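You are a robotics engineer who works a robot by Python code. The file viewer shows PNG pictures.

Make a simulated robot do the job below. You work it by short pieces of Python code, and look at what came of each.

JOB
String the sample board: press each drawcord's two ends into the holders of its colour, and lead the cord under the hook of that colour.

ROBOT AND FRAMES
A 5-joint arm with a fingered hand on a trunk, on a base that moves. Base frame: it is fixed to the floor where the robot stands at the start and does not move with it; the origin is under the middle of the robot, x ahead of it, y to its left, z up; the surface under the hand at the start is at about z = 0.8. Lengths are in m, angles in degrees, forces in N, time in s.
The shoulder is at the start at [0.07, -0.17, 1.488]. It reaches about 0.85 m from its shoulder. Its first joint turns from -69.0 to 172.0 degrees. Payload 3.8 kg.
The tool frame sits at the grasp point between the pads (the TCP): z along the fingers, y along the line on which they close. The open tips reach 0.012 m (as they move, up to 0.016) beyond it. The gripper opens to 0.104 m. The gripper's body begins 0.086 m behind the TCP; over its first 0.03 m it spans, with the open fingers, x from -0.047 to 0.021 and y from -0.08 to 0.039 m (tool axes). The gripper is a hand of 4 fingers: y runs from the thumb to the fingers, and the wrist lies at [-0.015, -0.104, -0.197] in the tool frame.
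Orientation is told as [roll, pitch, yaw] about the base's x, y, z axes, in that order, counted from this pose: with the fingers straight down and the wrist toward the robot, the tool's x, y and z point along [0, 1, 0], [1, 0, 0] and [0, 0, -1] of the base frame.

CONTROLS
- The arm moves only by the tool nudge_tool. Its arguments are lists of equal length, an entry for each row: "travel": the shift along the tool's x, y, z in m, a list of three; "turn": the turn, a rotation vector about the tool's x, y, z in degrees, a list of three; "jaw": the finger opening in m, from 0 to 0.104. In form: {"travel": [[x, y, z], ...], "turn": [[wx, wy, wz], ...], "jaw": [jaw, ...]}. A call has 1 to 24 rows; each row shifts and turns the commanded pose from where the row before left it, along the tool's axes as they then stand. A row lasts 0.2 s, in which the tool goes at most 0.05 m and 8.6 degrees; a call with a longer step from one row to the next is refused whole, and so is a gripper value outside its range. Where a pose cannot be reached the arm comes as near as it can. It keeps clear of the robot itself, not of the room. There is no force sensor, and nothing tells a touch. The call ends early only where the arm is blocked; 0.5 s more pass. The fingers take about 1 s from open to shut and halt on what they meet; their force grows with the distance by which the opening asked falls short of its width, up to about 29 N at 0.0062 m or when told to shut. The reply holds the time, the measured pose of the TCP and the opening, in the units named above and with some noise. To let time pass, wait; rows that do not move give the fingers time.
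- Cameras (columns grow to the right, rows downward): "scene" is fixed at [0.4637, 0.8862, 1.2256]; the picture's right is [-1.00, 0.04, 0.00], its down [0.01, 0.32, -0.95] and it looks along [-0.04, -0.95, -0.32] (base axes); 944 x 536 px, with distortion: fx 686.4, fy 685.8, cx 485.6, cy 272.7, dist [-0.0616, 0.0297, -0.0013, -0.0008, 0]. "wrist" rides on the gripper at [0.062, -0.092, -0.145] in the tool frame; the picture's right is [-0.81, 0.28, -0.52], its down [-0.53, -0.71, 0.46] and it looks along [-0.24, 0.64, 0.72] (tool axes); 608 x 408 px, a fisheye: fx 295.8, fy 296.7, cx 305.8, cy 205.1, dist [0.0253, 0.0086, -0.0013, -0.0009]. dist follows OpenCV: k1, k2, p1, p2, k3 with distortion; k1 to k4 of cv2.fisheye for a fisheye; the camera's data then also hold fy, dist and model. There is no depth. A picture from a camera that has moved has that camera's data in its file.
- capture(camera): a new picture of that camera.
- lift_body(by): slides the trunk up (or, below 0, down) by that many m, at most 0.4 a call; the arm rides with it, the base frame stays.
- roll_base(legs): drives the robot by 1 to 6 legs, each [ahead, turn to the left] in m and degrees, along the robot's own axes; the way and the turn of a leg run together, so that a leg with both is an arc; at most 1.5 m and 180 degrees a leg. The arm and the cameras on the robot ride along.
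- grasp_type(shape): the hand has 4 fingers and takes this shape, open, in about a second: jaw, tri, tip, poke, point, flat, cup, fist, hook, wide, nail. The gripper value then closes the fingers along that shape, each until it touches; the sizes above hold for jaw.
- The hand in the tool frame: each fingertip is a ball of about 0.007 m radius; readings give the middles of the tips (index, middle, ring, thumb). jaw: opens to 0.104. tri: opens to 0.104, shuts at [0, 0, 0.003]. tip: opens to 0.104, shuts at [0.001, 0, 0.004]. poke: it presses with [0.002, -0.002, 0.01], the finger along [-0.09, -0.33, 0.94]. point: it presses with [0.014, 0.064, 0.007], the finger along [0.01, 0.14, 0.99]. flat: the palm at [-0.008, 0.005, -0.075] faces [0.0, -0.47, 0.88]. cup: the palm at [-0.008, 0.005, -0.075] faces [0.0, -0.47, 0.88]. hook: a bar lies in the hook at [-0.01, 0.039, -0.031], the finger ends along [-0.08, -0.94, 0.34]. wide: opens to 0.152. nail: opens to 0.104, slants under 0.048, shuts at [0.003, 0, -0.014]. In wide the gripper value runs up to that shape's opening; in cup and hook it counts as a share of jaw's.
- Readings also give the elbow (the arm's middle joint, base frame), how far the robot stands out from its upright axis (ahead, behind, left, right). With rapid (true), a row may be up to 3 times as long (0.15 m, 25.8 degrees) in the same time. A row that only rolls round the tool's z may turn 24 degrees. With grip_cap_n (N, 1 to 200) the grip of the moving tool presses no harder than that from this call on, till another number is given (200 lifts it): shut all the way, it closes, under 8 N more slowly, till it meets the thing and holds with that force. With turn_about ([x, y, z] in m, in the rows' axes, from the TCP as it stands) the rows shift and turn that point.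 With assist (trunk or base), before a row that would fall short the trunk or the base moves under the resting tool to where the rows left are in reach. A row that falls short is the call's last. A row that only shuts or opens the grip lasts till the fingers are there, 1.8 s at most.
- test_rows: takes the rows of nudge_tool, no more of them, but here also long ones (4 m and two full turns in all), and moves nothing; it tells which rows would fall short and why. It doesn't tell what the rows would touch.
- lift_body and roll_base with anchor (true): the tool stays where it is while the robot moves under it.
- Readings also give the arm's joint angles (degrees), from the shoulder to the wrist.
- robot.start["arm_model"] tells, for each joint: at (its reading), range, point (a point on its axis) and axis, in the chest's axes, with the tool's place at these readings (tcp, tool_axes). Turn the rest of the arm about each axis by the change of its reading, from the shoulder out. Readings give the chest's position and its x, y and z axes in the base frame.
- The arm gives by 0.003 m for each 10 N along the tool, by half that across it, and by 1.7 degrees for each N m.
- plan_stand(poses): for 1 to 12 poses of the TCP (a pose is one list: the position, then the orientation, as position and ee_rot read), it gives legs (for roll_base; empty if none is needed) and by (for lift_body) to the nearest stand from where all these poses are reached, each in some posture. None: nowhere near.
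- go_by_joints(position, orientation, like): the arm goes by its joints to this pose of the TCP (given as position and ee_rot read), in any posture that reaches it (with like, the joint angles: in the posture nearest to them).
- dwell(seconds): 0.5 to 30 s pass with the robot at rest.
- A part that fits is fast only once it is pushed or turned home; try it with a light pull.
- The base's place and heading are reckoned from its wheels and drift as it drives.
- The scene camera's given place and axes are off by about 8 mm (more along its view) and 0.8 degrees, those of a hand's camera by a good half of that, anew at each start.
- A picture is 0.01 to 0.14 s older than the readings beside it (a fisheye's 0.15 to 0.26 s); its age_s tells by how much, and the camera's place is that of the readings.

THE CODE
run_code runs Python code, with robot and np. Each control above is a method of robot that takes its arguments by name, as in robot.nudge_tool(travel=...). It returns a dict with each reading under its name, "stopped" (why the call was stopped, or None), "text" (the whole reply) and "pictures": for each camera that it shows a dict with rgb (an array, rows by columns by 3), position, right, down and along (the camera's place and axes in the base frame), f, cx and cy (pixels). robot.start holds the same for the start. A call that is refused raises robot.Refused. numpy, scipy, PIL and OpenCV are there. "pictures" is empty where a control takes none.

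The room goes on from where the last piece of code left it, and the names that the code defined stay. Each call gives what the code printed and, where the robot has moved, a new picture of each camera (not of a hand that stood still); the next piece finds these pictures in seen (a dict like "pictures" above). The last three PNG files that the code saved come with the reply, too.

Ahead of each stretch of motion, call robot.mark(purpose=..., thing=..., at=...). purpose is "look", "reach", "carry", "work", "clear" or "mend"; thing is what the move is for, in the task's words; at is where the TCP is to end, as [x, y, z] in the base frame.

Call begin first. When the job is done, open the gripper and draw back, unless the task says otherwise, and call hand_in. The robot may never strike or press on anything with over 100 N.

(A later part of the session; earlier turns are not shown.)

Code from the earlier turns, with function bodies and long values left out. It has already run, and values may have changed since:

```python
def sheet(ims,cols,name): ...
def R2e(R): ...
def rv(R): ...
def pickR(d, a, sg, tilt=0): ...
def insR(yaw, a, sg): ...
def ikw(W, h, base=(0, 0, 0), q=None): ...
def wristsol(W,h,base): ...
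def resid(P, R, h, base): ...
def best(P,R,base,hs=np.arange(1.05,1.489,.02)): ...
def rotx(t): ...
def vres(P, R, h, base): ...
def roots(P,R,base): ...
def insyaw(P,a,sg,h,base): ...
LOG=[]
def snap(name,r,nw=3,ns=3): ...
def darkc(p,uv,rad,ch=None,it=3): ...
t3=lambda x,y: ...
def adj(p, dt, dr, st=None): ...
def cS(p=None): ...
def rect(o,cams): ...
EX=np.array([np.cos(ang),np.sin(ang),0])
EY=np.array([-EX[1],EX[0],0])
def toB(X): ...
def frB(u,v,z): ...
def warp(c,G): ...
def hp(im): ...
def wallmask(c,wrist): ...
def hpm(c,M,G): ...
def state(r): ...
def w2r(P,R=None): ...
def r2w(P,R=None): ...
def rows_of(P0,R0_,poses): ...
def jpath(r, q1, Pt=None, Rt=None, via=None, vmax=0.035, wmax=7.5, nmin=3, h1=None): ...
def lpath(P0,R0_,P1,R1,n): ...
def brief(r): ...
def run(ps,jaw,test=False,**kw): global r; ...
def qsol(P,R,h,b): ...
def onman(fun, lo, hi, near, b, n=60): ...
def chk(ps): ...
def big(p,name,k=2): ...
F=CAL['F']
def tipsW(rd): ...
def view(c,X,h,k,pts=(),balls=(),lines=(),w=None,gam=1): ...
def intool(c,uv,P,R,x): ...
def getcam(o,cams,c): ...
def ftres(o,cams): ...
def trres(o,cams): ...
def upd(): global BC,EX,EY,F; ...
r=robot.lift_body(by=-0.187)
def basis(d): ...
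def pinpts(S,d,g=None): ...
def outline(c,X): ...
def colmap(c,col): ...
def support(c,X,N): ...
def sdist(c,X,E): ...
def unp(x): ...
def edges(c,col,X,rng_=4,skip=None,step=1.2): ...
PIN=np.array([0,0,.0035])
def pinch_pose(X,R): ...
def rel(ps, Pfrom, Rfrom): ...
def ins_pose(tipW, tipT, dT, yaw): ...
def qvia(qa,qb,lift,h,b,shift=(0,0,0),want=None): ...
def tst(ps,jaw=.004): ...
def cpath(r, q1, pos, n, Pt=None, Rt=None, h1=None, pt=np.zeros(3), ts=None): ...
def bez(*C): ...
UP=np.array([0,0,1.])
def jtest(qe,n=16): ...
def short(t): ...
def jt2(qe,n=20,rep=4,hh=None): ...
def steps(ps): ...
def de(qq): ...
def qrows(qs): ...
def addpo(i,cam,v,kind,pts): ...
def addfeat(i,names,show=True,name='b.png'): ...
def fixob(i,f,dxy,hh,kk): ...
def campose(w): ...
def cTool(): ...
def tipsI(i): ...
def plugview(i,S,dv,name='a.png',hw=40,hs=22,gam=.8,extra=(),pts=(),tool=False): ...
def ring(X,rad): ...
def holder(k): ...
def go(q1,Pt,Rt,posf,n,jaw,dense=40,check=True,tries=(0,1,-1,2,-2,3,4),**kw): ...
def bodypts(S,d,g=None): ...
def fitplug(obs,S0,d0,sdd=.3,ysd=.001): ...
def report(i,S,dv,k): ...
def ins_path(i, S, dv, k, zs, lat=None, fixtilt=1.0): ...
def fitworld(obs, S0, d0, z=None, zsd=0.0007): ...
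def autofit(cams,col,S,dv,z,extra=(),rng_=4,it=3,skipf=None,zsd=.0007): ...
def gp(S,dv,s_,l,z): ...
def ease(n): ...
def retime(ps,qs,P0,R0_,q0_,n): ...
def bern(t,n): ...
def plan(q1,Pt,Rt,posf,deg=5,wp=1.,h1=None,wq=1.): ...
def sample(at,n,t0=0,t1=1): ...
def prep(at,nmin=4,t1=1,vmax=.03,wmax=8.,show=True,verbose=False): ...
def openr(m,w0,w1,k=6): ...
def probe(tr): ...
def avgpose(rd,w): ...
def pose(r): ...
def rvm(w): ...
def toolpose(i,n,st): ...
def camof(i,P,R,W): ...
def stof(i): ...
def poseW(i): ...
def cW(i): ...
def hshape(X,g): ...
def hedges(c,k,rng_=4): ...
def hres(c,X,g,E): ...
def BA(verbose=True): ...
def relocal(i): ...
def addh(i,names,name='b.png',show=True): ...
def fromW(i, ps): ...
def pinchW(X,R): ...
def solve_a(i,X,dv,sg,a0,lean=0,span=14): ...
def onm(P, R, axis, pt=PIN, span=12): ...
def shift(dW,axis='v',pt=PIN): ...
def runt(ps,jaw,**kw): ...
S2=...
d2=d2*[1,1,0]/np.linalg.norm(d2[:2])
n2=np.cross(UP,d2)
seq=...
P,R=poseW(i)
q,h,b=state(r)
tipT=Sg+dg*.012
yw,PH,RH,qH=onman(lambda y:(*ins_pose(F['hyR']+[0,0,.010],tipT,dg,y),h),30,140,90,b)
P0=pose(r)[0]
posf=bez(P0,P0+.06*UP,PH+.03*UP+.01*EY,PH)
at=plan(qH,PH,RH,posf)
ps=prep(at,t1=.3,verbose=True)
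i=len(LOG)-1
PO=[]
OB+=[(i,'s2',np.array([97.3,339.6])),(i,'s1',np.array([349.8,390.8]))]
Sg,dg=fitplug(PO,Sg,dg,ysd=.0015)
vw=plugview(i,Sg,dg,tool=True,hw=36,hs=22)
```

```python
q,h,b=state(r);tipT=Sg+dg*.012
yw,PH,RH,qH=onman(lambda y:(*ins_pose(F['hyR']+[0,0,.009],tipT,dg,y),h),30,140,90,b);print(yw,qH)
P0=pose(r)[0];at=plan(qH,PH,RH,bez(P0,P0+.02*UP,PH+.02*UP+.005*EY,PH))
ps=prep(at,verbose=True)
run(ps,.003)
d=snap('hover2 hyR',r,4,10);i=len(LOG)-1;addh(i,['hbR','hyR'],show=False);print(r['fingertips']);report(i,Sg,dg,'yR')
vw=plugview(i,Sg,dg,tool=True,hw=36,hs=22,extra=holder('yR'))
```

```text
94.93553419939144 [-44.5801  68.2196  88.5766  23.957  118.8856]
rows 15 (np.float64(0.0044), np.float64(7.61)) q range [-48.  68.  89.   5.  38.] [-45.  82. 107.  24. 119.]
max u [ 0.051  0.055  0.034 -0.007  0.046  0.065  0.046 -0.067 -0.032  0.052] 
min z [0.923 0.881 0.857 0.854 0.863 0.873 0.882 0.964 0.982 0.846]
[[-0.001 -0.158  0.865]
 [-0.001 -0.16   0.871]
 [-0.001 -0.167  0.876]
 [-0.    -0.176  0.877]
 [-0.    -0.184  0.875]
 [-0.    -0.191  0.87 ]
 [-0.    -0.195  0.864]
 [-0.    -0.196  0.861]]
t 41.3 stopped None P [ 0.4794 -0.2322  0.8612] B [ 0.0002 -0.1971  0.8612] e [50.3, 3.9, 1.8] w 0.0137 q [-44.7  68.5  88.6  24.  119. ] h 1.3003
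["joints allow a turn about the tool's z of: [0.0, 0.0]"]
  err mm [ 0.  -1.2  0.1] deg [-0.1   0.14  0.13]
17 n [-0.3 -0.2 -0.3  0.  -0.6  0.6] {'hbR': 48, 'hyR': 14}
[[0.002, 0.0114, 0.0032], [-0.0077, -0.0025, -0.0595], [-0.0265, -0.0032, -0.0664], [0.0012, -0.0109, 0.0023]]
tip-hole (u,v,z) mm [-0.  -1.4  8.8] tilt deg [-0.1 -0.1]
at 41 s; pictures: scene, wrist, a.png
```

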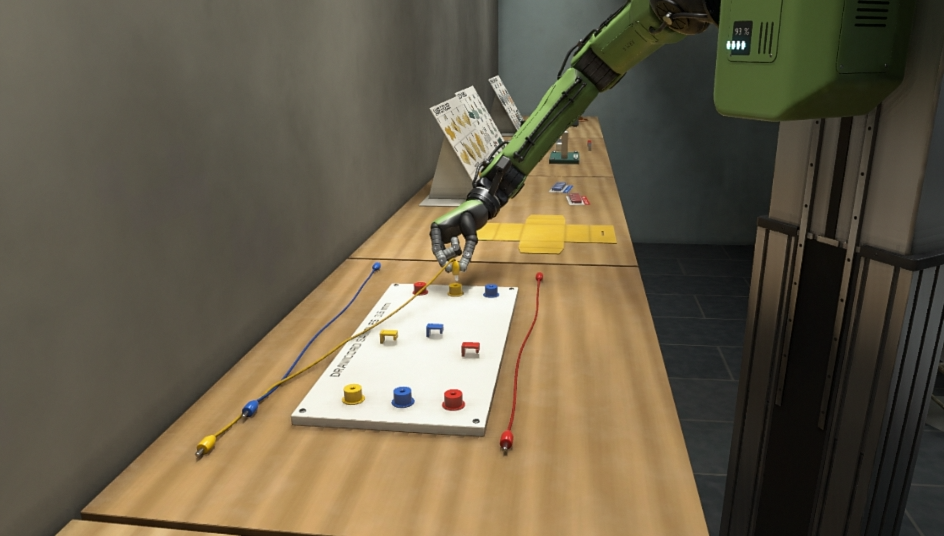

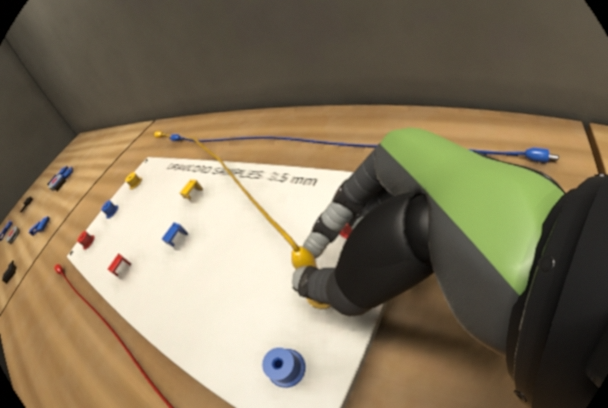

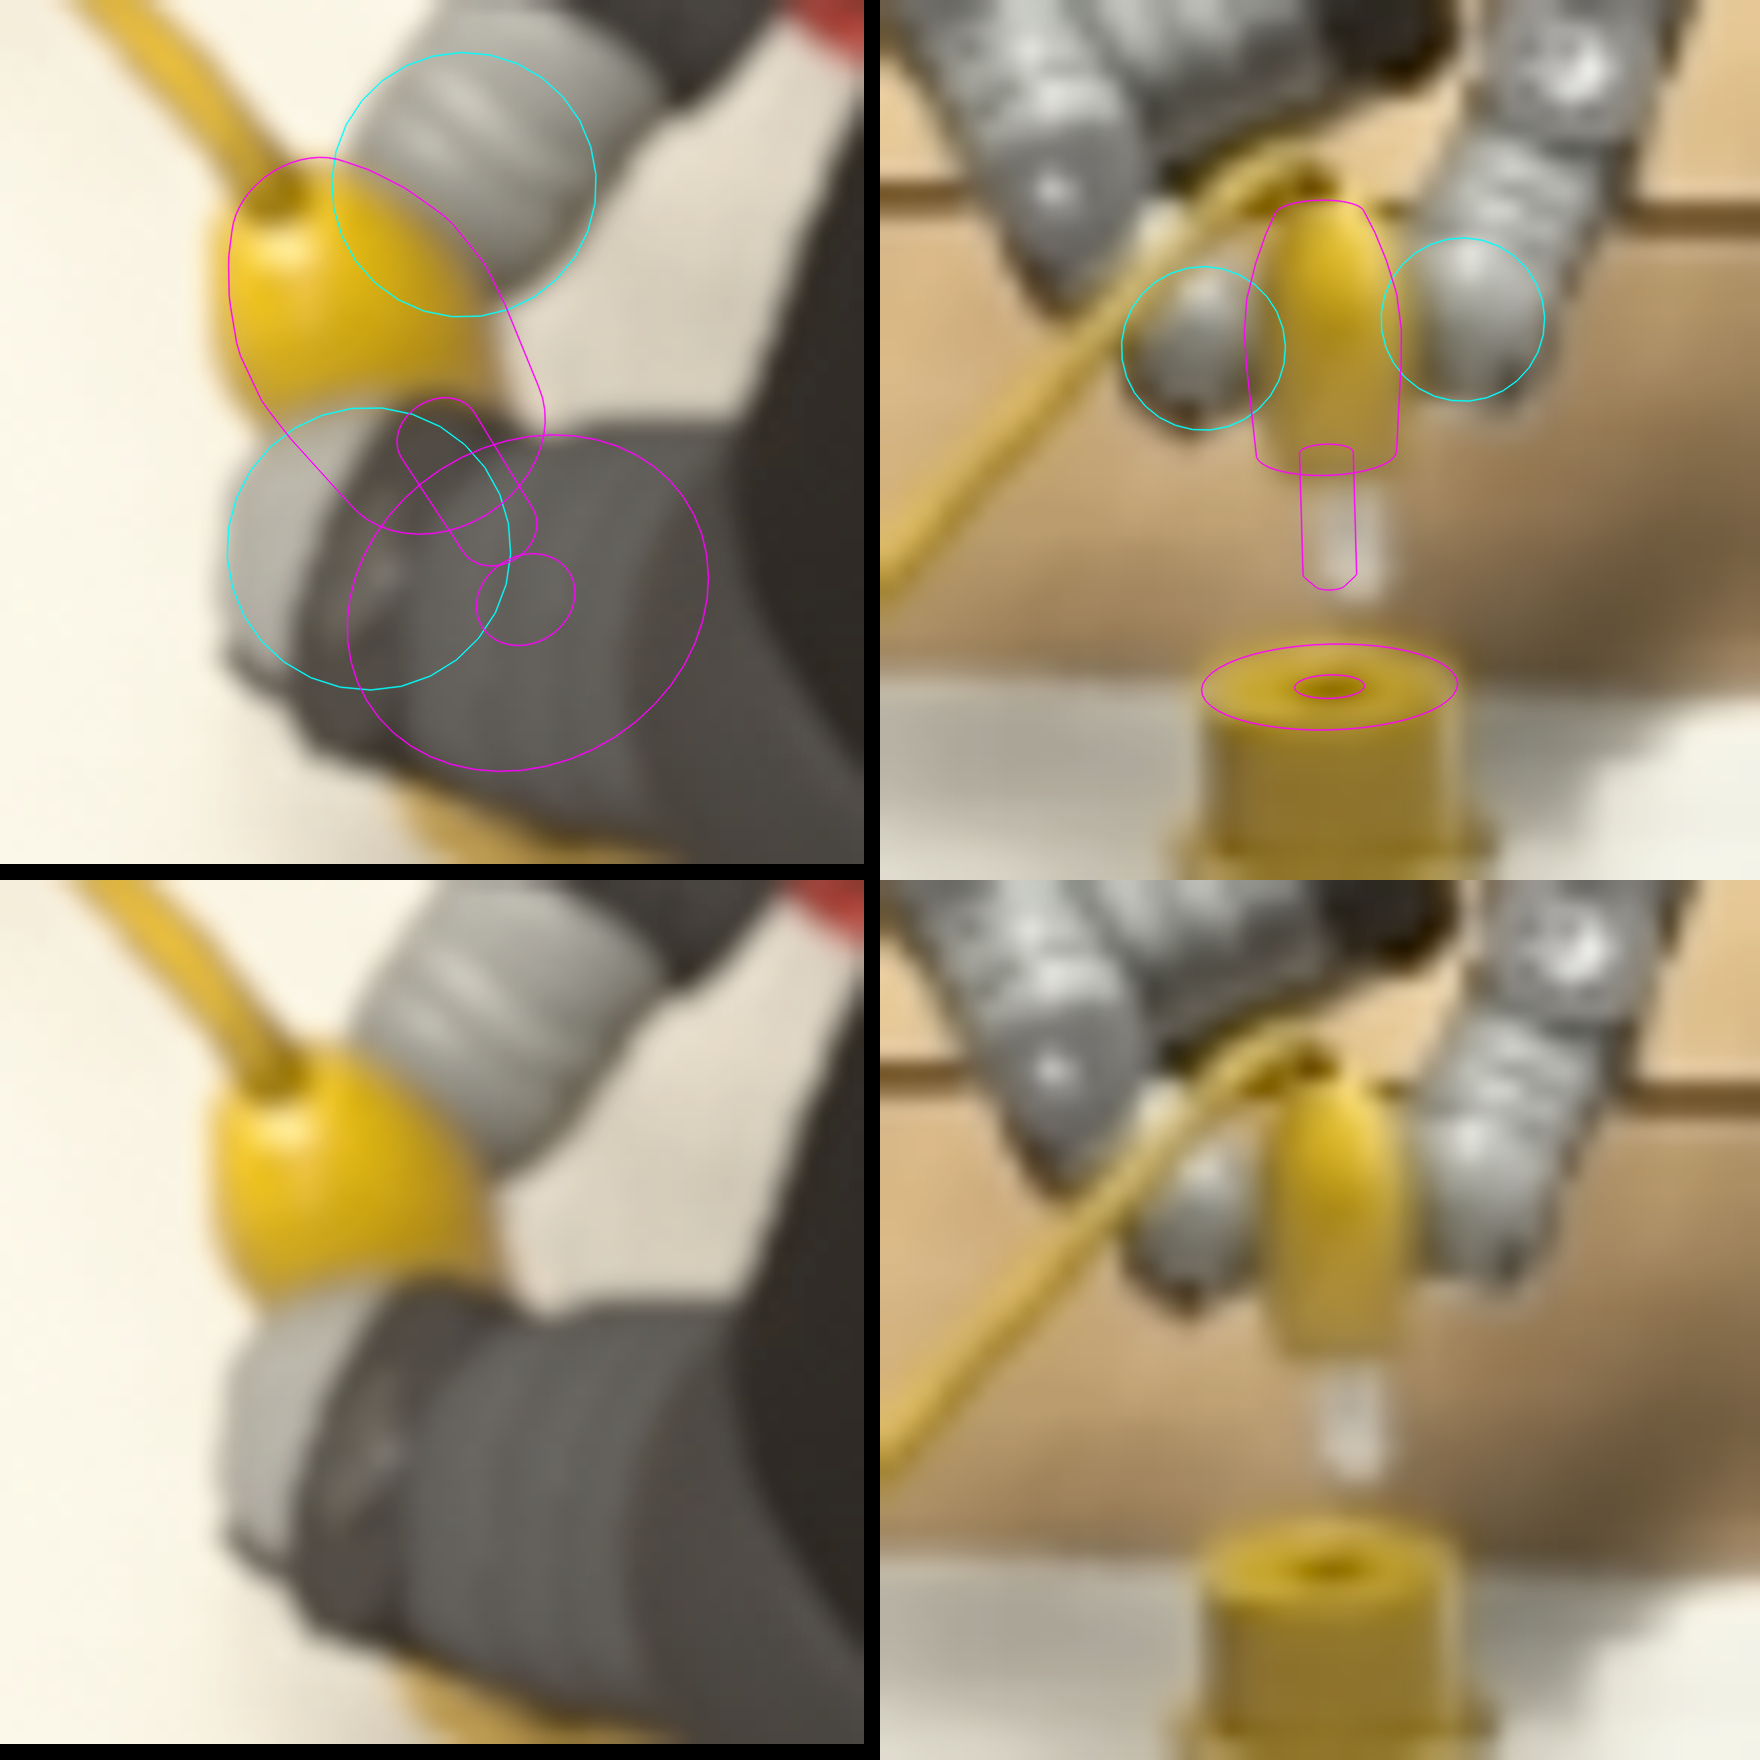

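```python
PO16=PO;PO=[]
addpo(i,'S',vw[1],'tip',[(476,598)]);addpo(i,'S',vw[1],'pin',[(470,510),(474,560)]);addpo(i,'S',vw[1],'tail',[(440,200)]);addpo(i,'S',vw[1],'edge',[(385,300),(383,380),(392,450),(530,280),(535,380),(527,455),(460,486)])
addpo(i,'W',vw[0],'edge',[(320,162),(360,178),(420,218),(470,280),(505,345),(525,410),(217,235),(212,300),(225,375),(255,430)]);addpo(i,'W',vw[0],'tail',[(277,205)])
for ob in (PO,PO+[o for o in PO16 if o[1]=='S'],PO+PO16):
    S_,d_=fitplug(ob,Sg,dg,ysd=.0015);report(i,S_,d_,'yR')
ct=cTool();sheet([view(dict(ct,rgb=LOG[j]['w']['rgb']),Sg-dg*.010,26,12,lines=[outline(ct,bodypts(S_,d_))],gam=.7) for j in (15,16,17)],3,'b.png')
```

```text
S [-0.004   0.0006  0.0114] d [-0.7767  0.0151  0.6297] a 51.0 tip [-0.0133  0.0008  0.019 ] sd [0.6 0.5 0.7] pinch 8.1 axis off [2.3 0.5 2.8] cost 9.9 off [-0.3 -0.2]
tip-hole (u,v,z) mm [-1.9 -1.2  8.8] tilt deg [-2.7 -1.2]
S [-0.004   0.0007  0.0115] d [-0.7702  0.0219  0.6374] a 50.4 tip [-0.0133  0.001   0.0192] sd [0.4 0.5 0.5] pinch 8.2 axis off [2.3 0.5 2.8] cost 17.5 off [ 0.4  0.4 -0.3 -0.2]
tip-hole (u,v,z) mm [-1.8 -1.   8.8] tilt deg [-2.5 -0.6]
S [-0.0044  0.001   0.0113] d [-0.7761  0.0221  0.6302] a 50.9 tip [-0.0137  0.0013  0.0189] sd [0.4 0.5 0.4] pinch 8.3 axis off [2.1 0.8 2.6] cost 36.9 off [ 0.3  0.2 -0.5 -0.2]
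tip-hole (u,v,z) mm [-1.4 -1.4  8.6] tilt deg [-2.4 -1.1]
at 41 s; pictures: b.png
```

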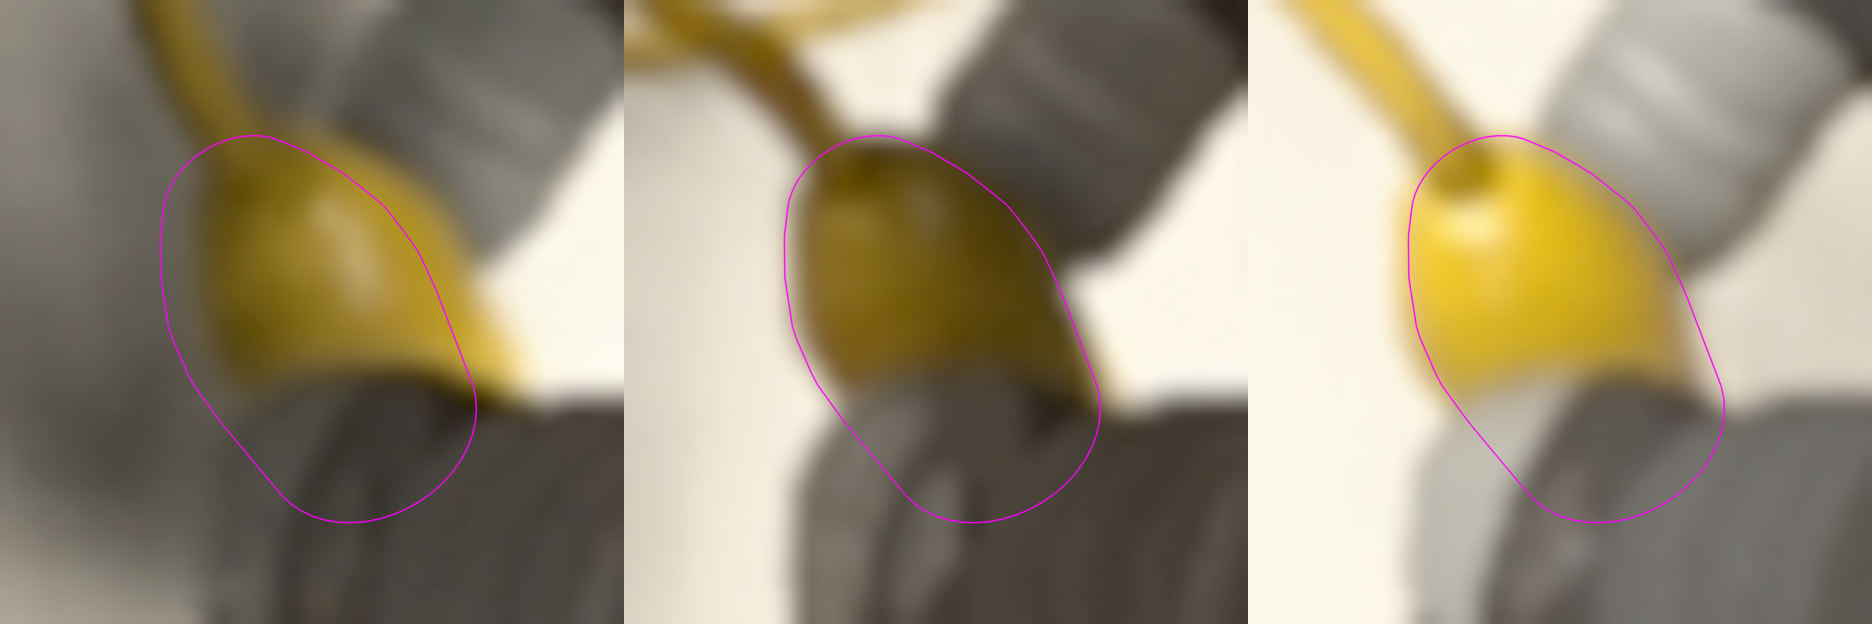

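```python
Sg,dg=fitplug(PO+[o for o in PO16 if o[1]=='S'],Sg,dg,ysd=.0015)
def inhand(js,S,dv,name='b.png'):
    ct=cTool();sheet([view(dict(ct,rgb=LOG[j]['w']['rgb']),S-dv*.006,30,10,lines=[outline(ct,bodypts(S,dv)),outline(ct,pinpts(S,dv))],gam=.7) for j in js],3,name)
robot.mark(purpose='work',thing='yellow drawcord, right end into its holder',at=(pose(r)[0]-[0,0,.021]).round(3).tolist())
ps=ins_path(i,Sg,dg,'yR',[.006,.003,.0005,-.0012,-.0025],lat=[.6,1,1,1,1],fixtilt=.9)
runt(ps,.003)
d=snap('dip hyR',r,4,10);i=len(LOG)-1;addh(i,['hbR','hyR'],show=False);report(i,Sg,dg,'yR')
vw=plugview(i,Sg,dg,tool=True,hw=36,hs=22,extra=holder('yR'));inhand([16,17,i],Sg,dg)
```

```text
S [-0.004   0.0007  0.0115] d [-0.7702  0.0219  0.6374] a 50.4 tip [-0.0133  0.001   0.0192] sd [0.4 0.5 0.5] pinch 8.2 axis off [2.3 0.5 2.8] cost 17.5 off [ 0.4  0.4 -0.3 -0.2]
t 42.9 stopped None P [ 0.48   -0.2306  0.8509] B [ 0.0005 -0.1955  0.8509] e [50.6, 1.5, -0.8] w 0.0137 q [-42.8  64.1  88.   22.6 115.7] h 1.3004
["joints allow a turn about the tool's z of: [20.0, 0.0]"]
  err mm [-0.2  0.9  0.9] deg [ 0.19 -0.03 -0.03]
18 n [ 0.1 -0.5 -1.2 -0.2 -0.7  0.5] {'hbR': 55, 'hyR': 14}
tip-hole (u,v,z) mm [ 0.1  0.6 -2.5] tilt deg [-0.2  0.1]
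at 43 s; pictures: scene, wrist, a.png, b.png
```

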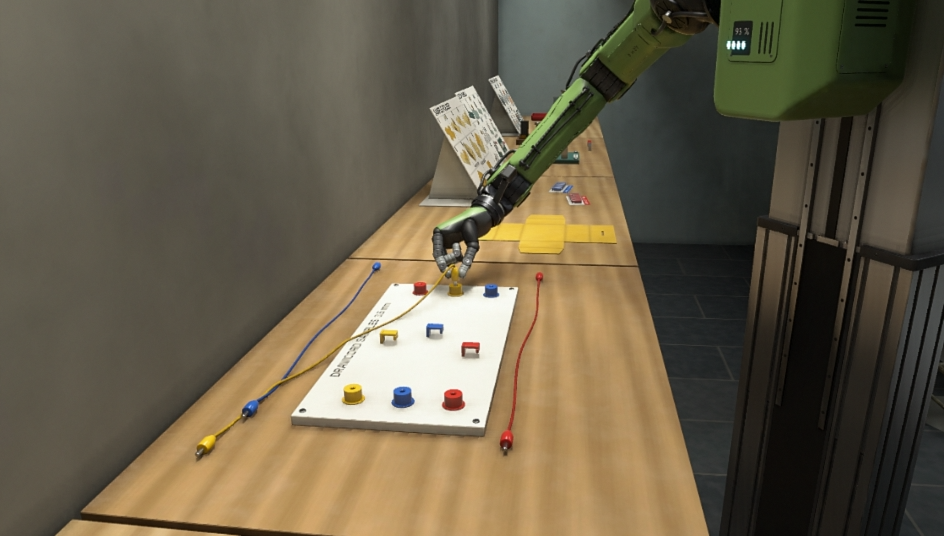

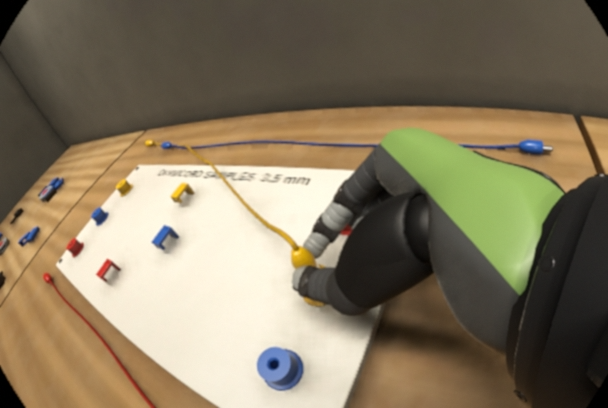

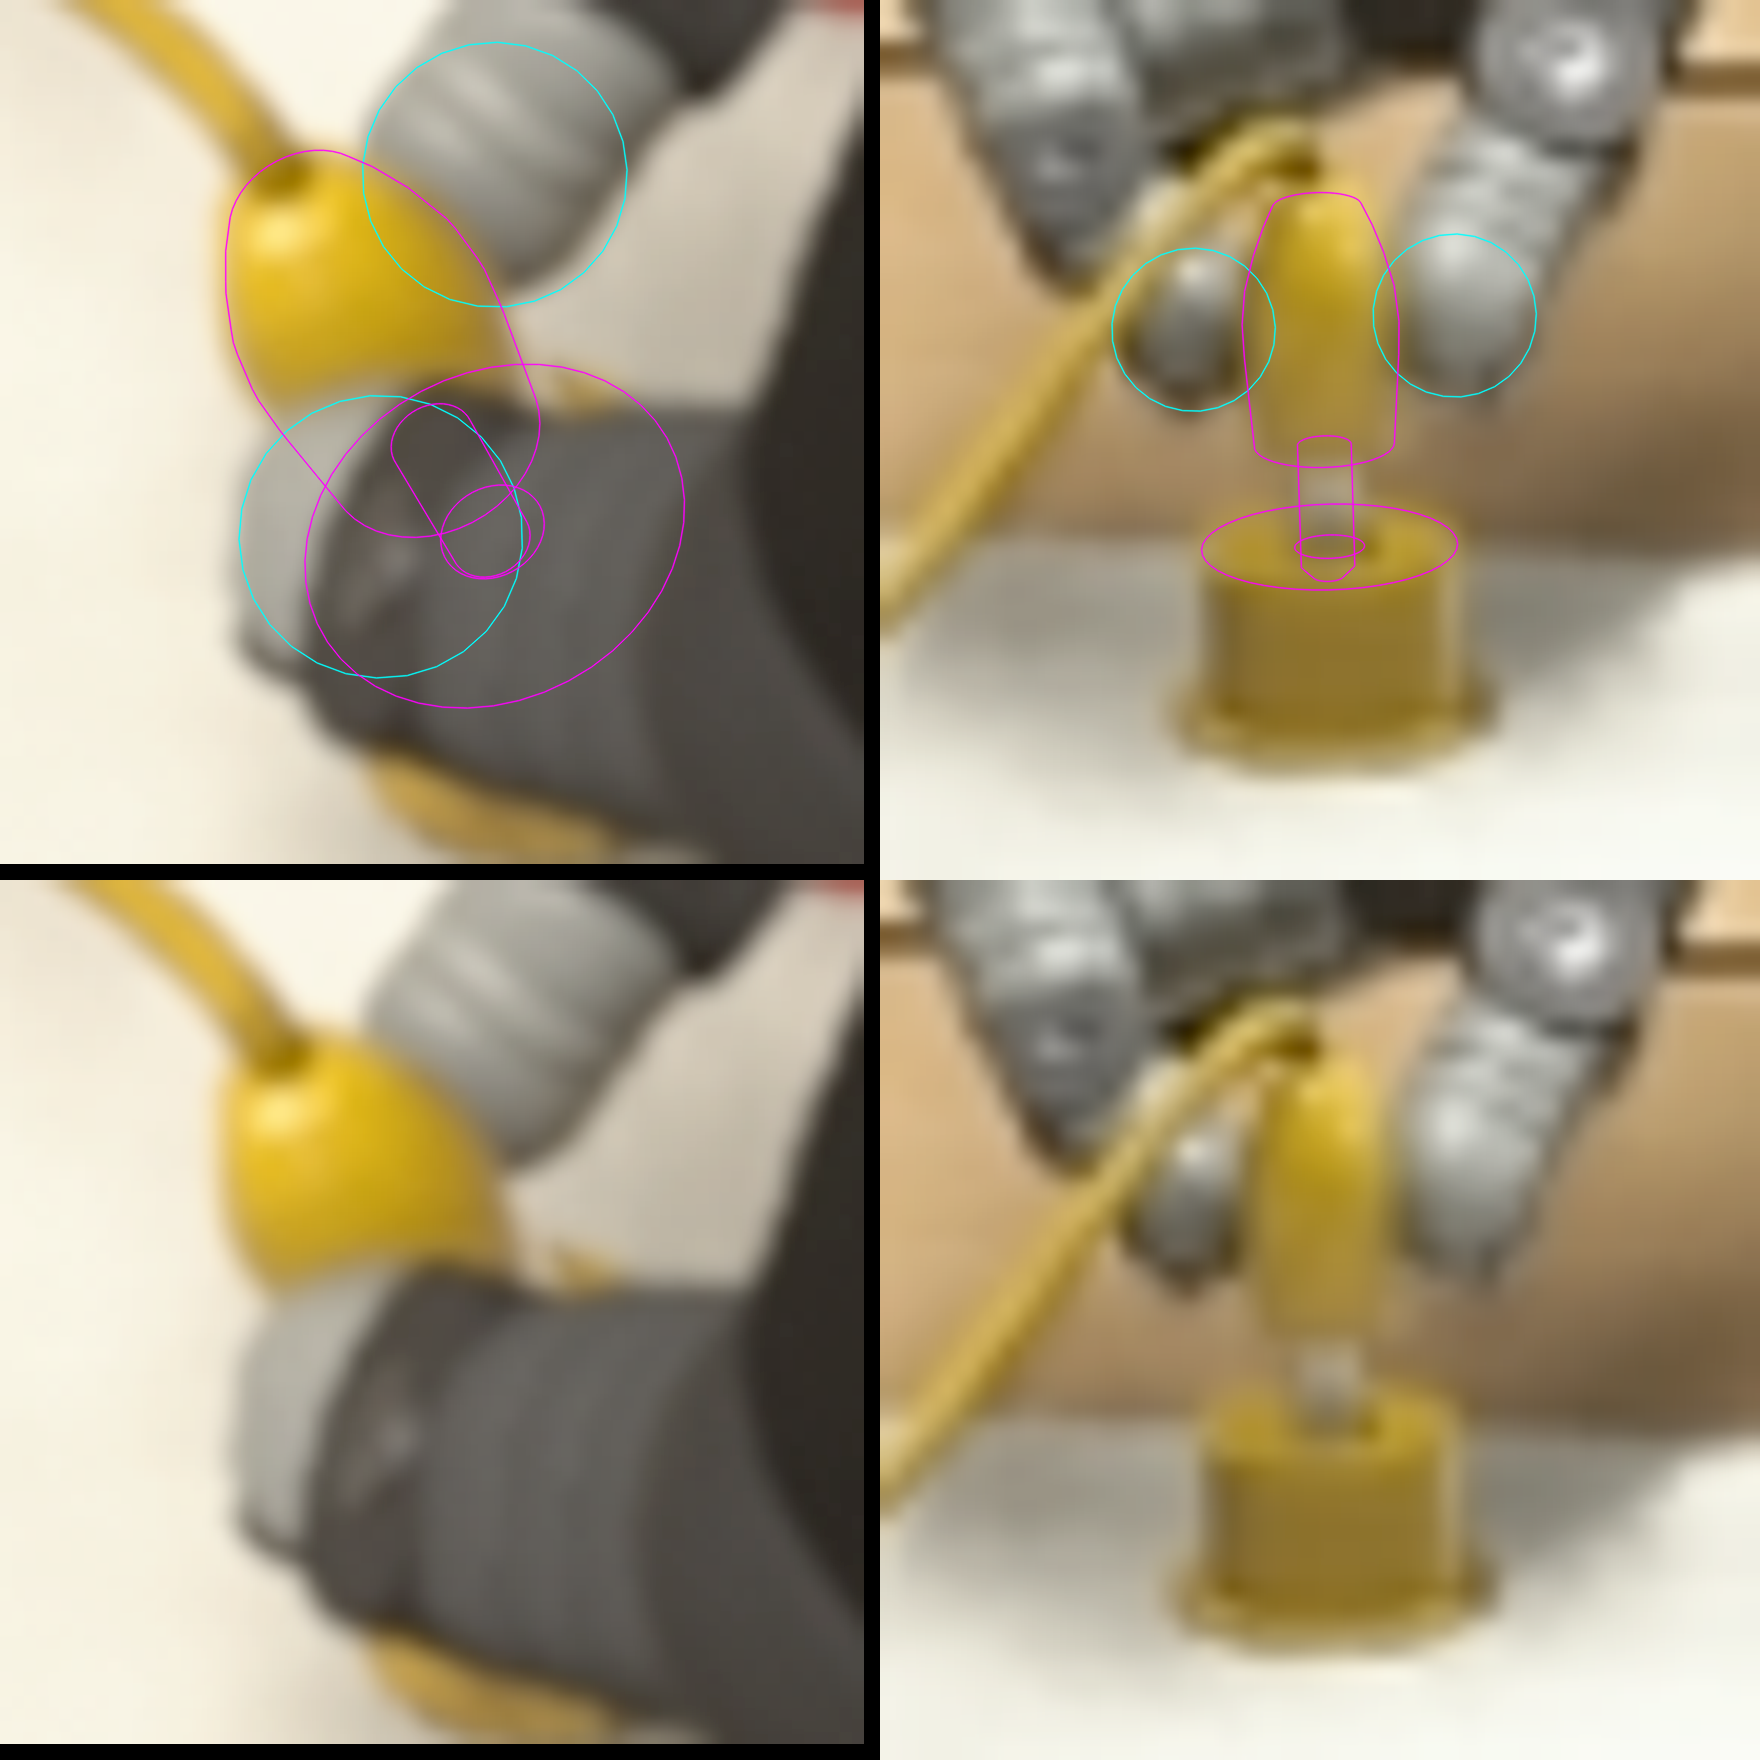

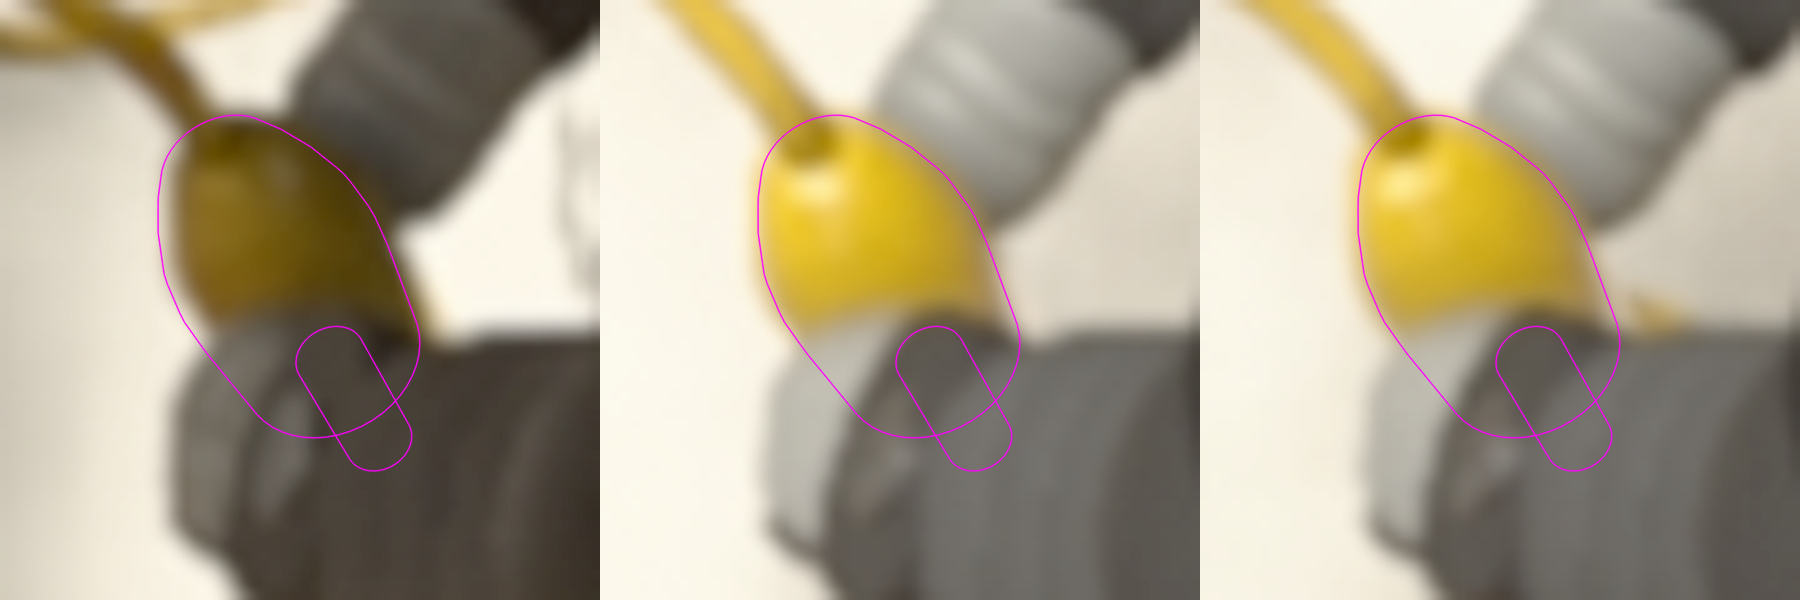

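```python
def down(dz,n=2,lat=(0,0),jaw=.003,pt=None,**kw):
    pt=Sg+dg*.012 if pt is None else pt
    ps=shift([(lat[0]*EX+lat[1]*EY)*min(1,2*t)-UP*dz*t for t in np.arange(1,n+1)/n],pt=pt);return runt(ps,jaw,**kw)
def scenes(js,k,name='c.png',hh=16,kk=18):
    sheet([view(cS(LOG[j]['s']),F['h'+k]+[0,0,.012],hh,kk,gam=.8) for j in js],min(3,len(js)),name)
def both(js,k,S,dv,name='a.png',hh=16):
    ct=cTool();kk=300//hh
    sheet([view(dict(ct,rgb=LOG[j]['w']['rgb']),S-dv*.004,30,10,lines=[outline(ct,bodypts(S,dv)),outline(ct,pinpts(S,dv))],gam=.7) for j in js]+[view(cS(LOG[j]['s']),F['h'+k]+[0,0,.012],hh,kk,gam=.8,lines=[ring(F['h'+k],.0107)]) for j in js],len(js),name)
down(.0025,3)
d=snap('press1 hyR',r,4,10);i=len(LOG)-1;addh(i,['hbR','hyR'],show=False);report(i,Sg,dg,'yR');print(r['fingertips'])
both([17,18,i],'yR',Sg,dg)
```

```text
turns [-0.3 -0.5 -0.8]
t 44.1 stopped None P [ 0.4801 -0.2313  0.8498] B [ 0.0007 -0.1962  0.8498] e [50.6, 1.6, -1.3] w 0.0119 q [-42.6  63.6  88.   22.2 115.6] h 1.3003
["joints allow a turn about the tool's z of: [20.0, 0.0]"]
  err mm [ 0.2 -0.7  1.4] deg [0.02 0.01 0.24]
19 n [-0.3  0.3 -1.7 -0.  -0.5  0. ] {'hbR': 56, 'hyR': 15}
tip-hole (u,v,z) mm [-0.1  0.7 -4.1] tilt deg [-0.3  0.2]
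[[0.0017, 0.0104, 0.0028], [-0.009, -0.0015, -0.0588], [-0.0265, -0.0032, -0.0664], [0.0013, -0.0097, 0.0015]]
at 44 s; pictures: scene, wrist, a.png
```

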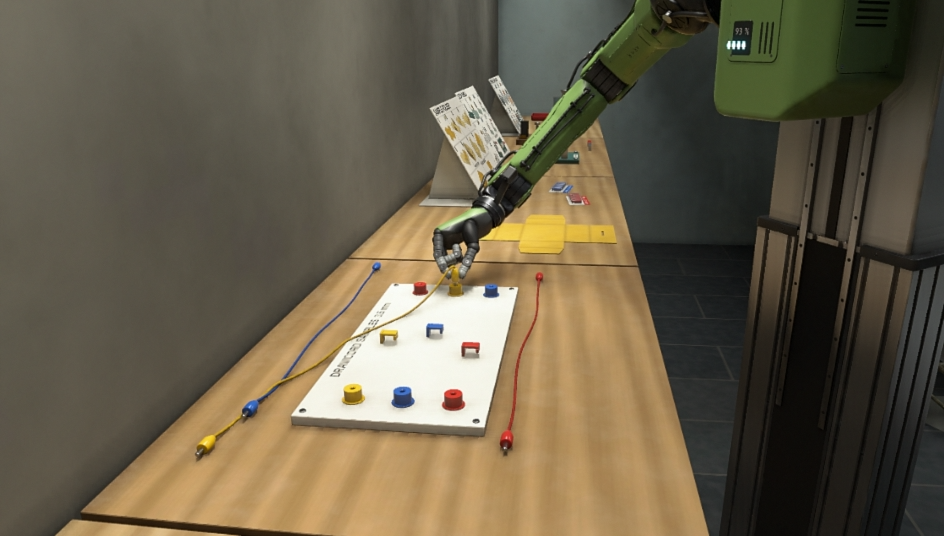

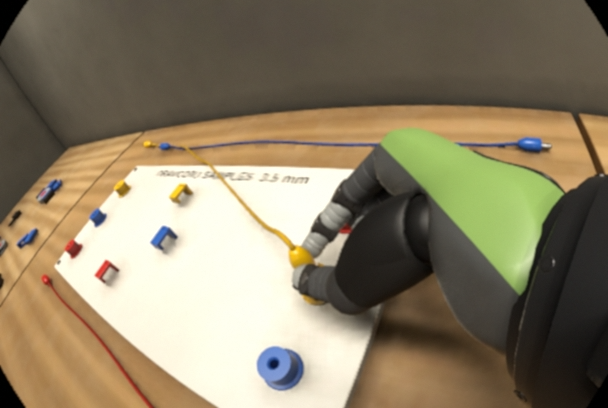

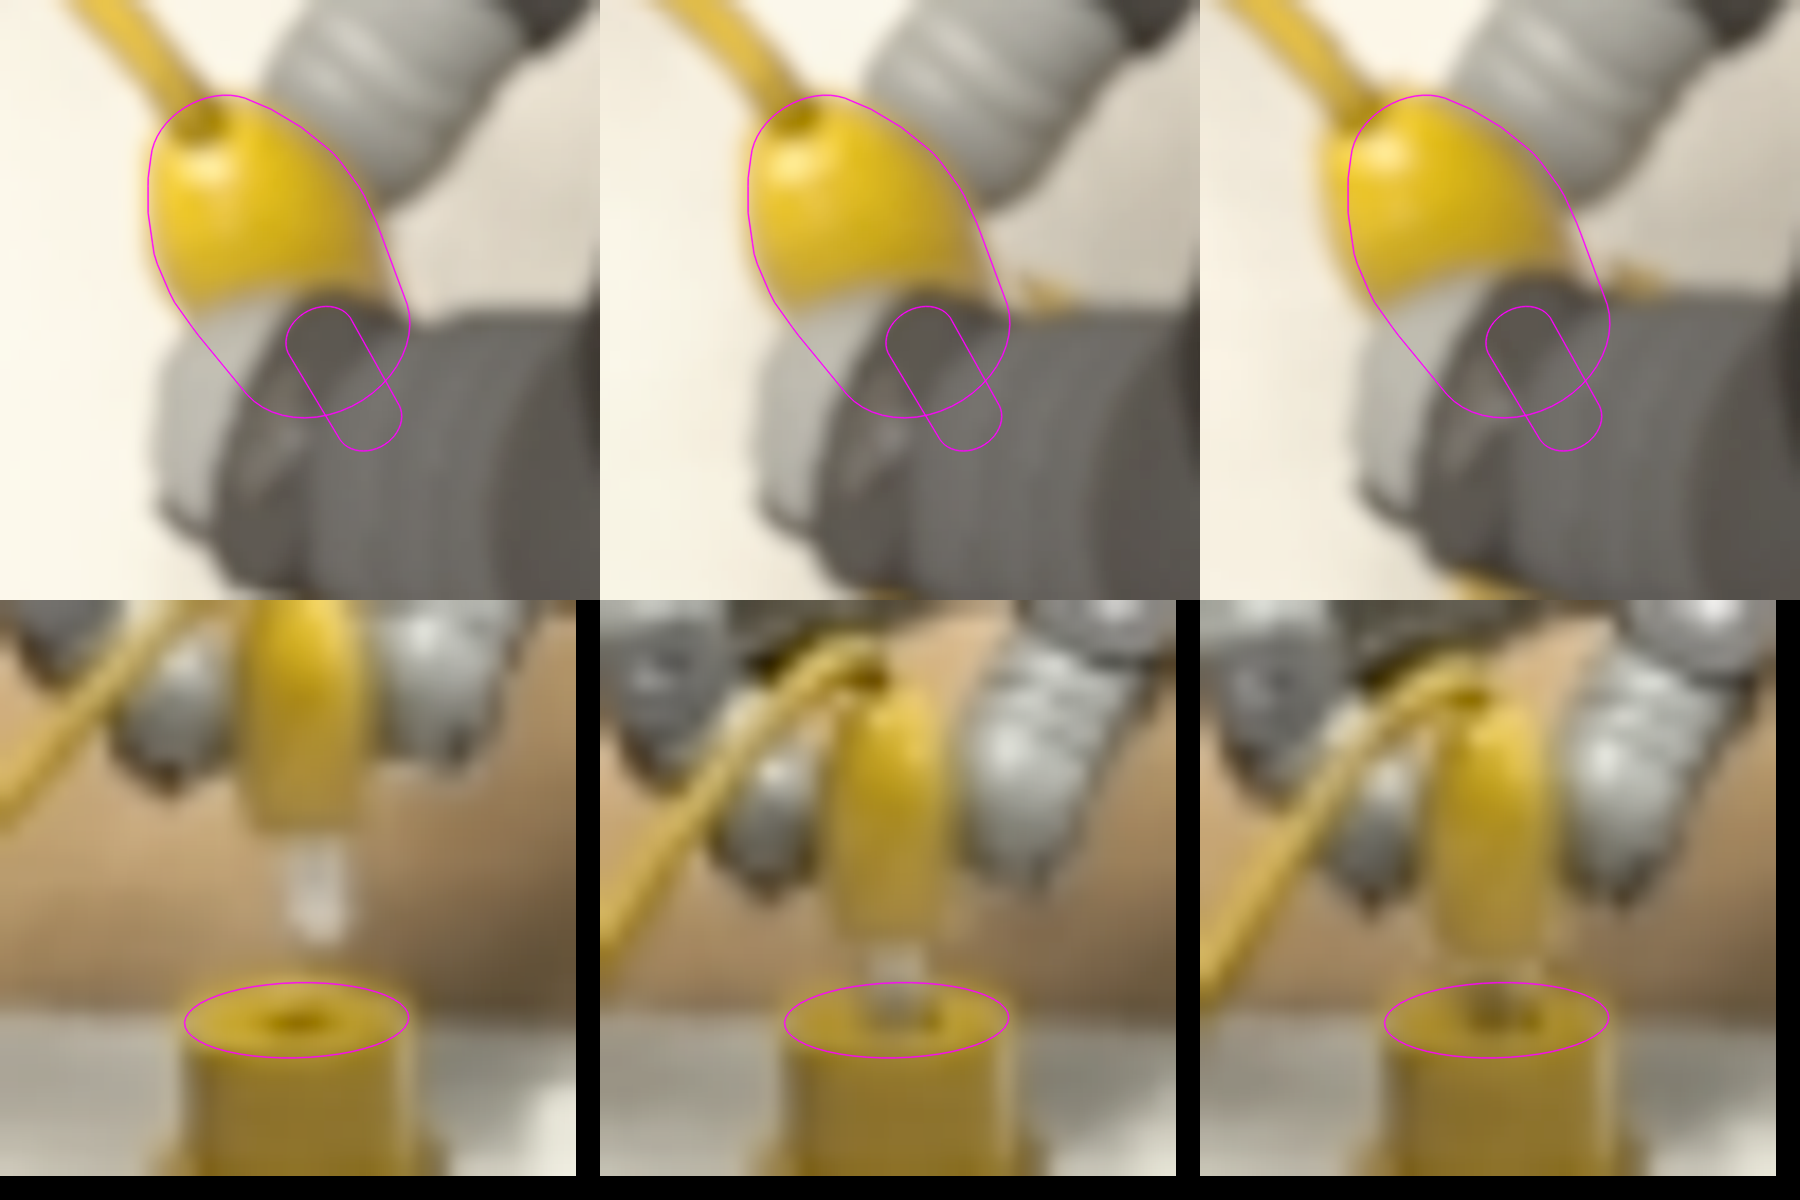

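```python
down(.003,2,lat=(-.0003,.0004))
d=snap('press2 hyR',r,4,10);i=len(LOG)-1;addh(i,['hbR','hyR'],show=False);report(i,Sg,dg,'yR');print(r['fingertips'])
both([18,19,i],'yR',Sg,dg)
```

```text
turns [-0.4 -0.9]
t 44.8 stopped None P [ 0.48   -0.2316  0.8464] B [ 0.0006 -0.1965  0.8464] e [50.6, 1.5, -2.2] w 0.0107 q [-42.3  62.7  87.9  21.6 115.3] h 1.3004
["joints allow a turn about the tool's z of: [20.0, 0.0]"]
  err mm [ 0.2 -0.7 -0.4] deg [ 0.07 -0.13 -0.02]
20 n [-0.   0.8 -0.5  0.1 -0.4 -0. ] {'hbR': 55, 'hyR': 15}
tip-hole (u,v,z) mm [ 0.1  1.  -6.3] tilt deg [-0.2  0.3]
[[0.0013, 0.0104, 0.0028], [-0.009, -0.0015, -0.0588], [-0.0265, -0.0032, -0.0664], [0.0013, -0.0097, 0.0015]]
at 45 s; pictures: scene, wrist, a.png
```

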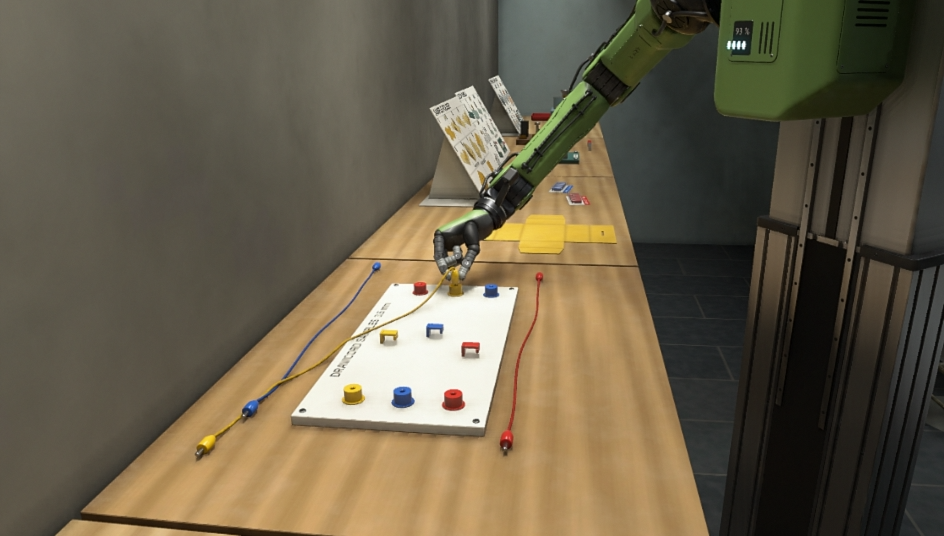

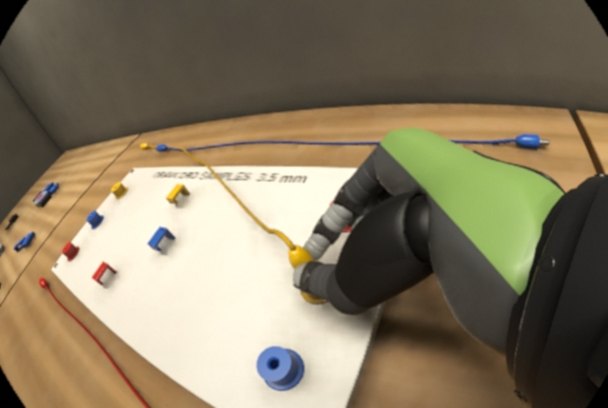

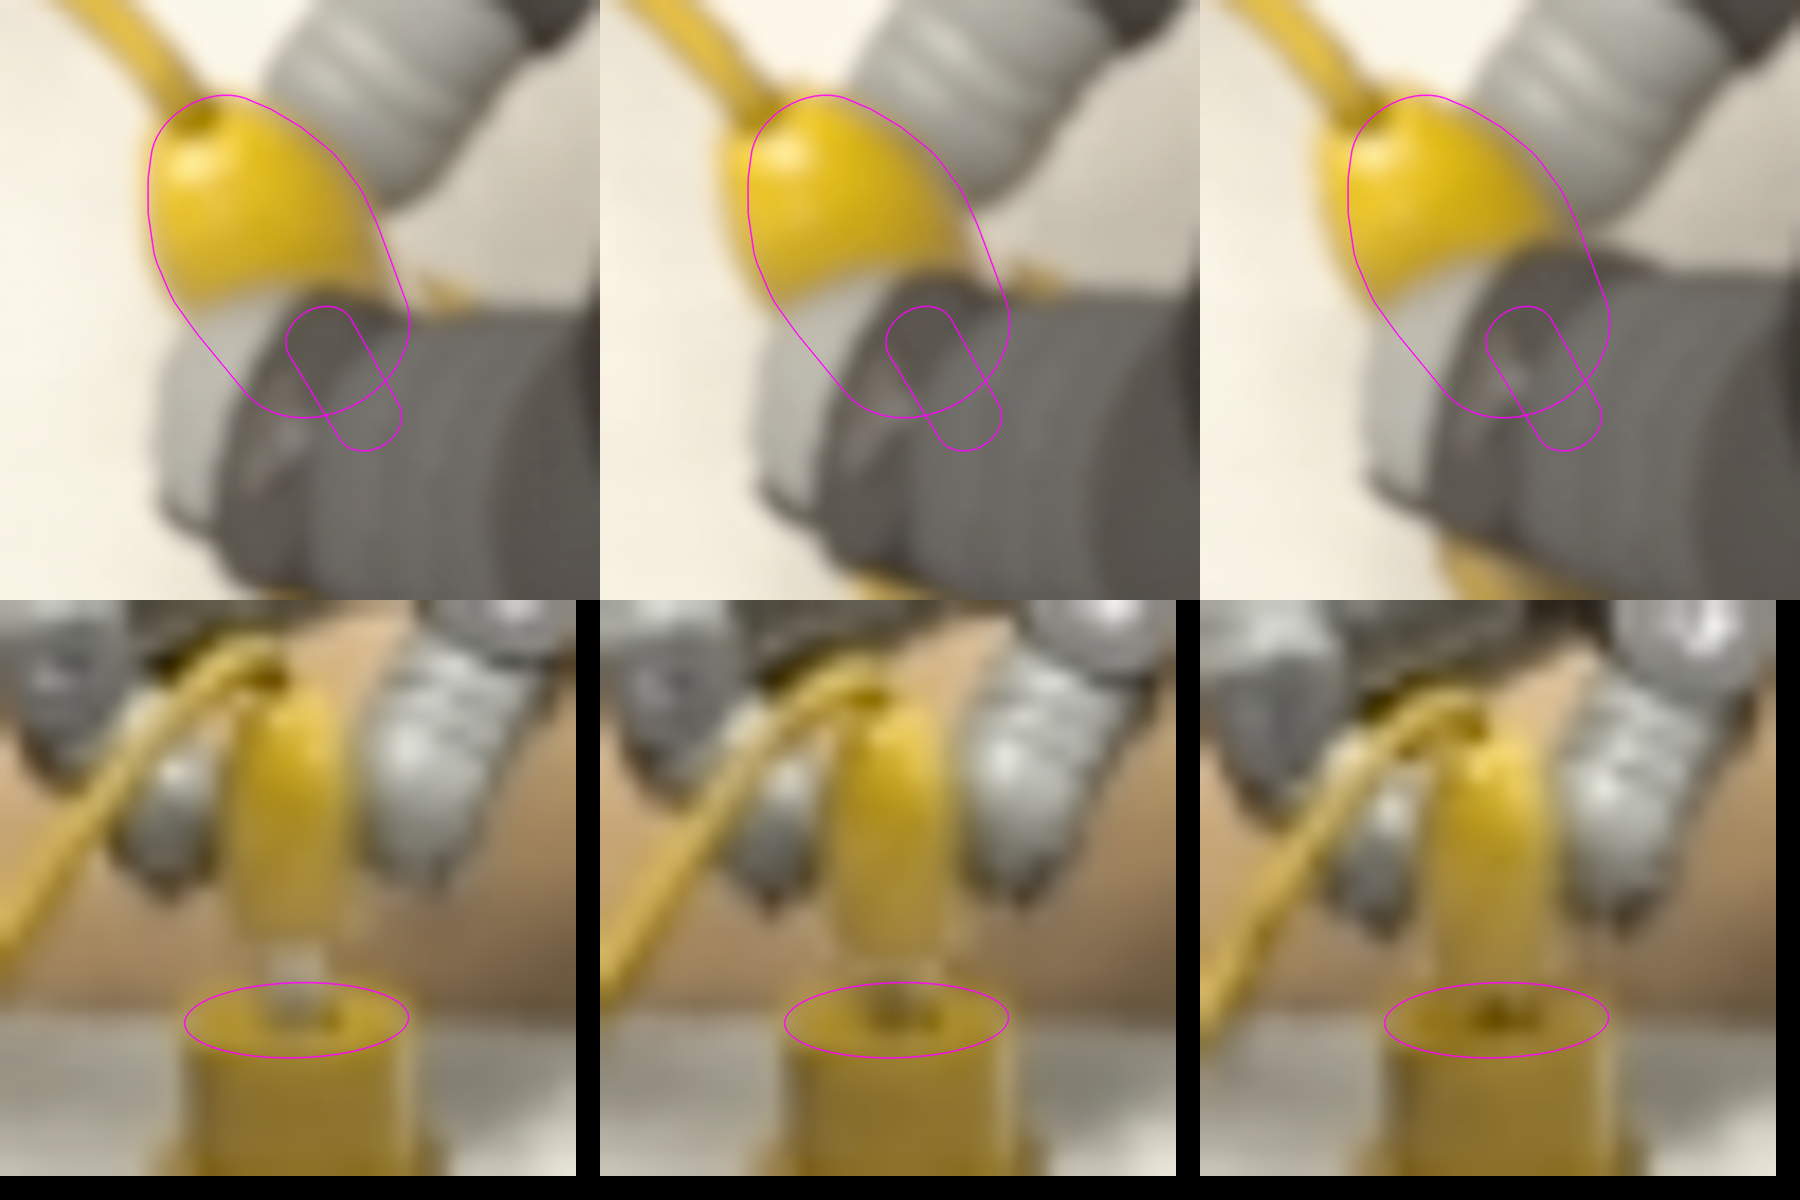

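```python
P,R=poseW(i);fwd=R[:,2]*[1,1,0];fwd/=np.linalg.norm(fwd);X=P+R@PIN;print('pinch vs hole',toB(X)-toB(F['hyR']))
tgt=F['hyR']+fwd*.002;dl=(tgt-X)*[1,1,0];print(dl)
ps=shift([dl*0,dl*.15+UP*.0003,dl*.6+UP*.001,dl+UP*.0015],pt=PIN)
runt(ps,[.020,.023,.023,.023])
d=snap('regrip hyR',r,4,10);i=len(LOG)-1;addh(i,['hbR','hyR'],show=False);print(r['fingertips'])
vw=plugview(i,F['hyR']+[0,0,.005],-UP,hw=40,hs=22,extra=holder('yR'))
```

```text
pinch vs hole [ 0.0001 -0.0027  0.0139]
[ 0.0004  0.0047 -0.    ]
turns [0. 0. 0. 0.]
t 47.0 stopped None P [ 0.4797 -0.2253  0.847 ] B [-0.0007 -0.1903  0.847 ] e [50.7, 1.4, -2.3] w 0.0222 q [-42.3  62.6  89.2  20.3 115.3] h 1.3003
["joints allow a turn about the tool's z of: [10.0, 0.0]"]
  err mm [-0.7  1.6 -0.8] deg [ 0.06  0.05 -0.09]
21 n [ 0.3  0.5 -2.1  0.2  0.5 -1.3] {'hbR': 58, 'hyR': 9}
[[0.0003, 0.0182, 0.0034], [-0.0094, -0.0044, -0.0479], [-0.0245, -0.007, -0.0563], [-0.0001, -0.019, 0.0029]]
at 47 s; pictures: scene, wrist, a.png
```

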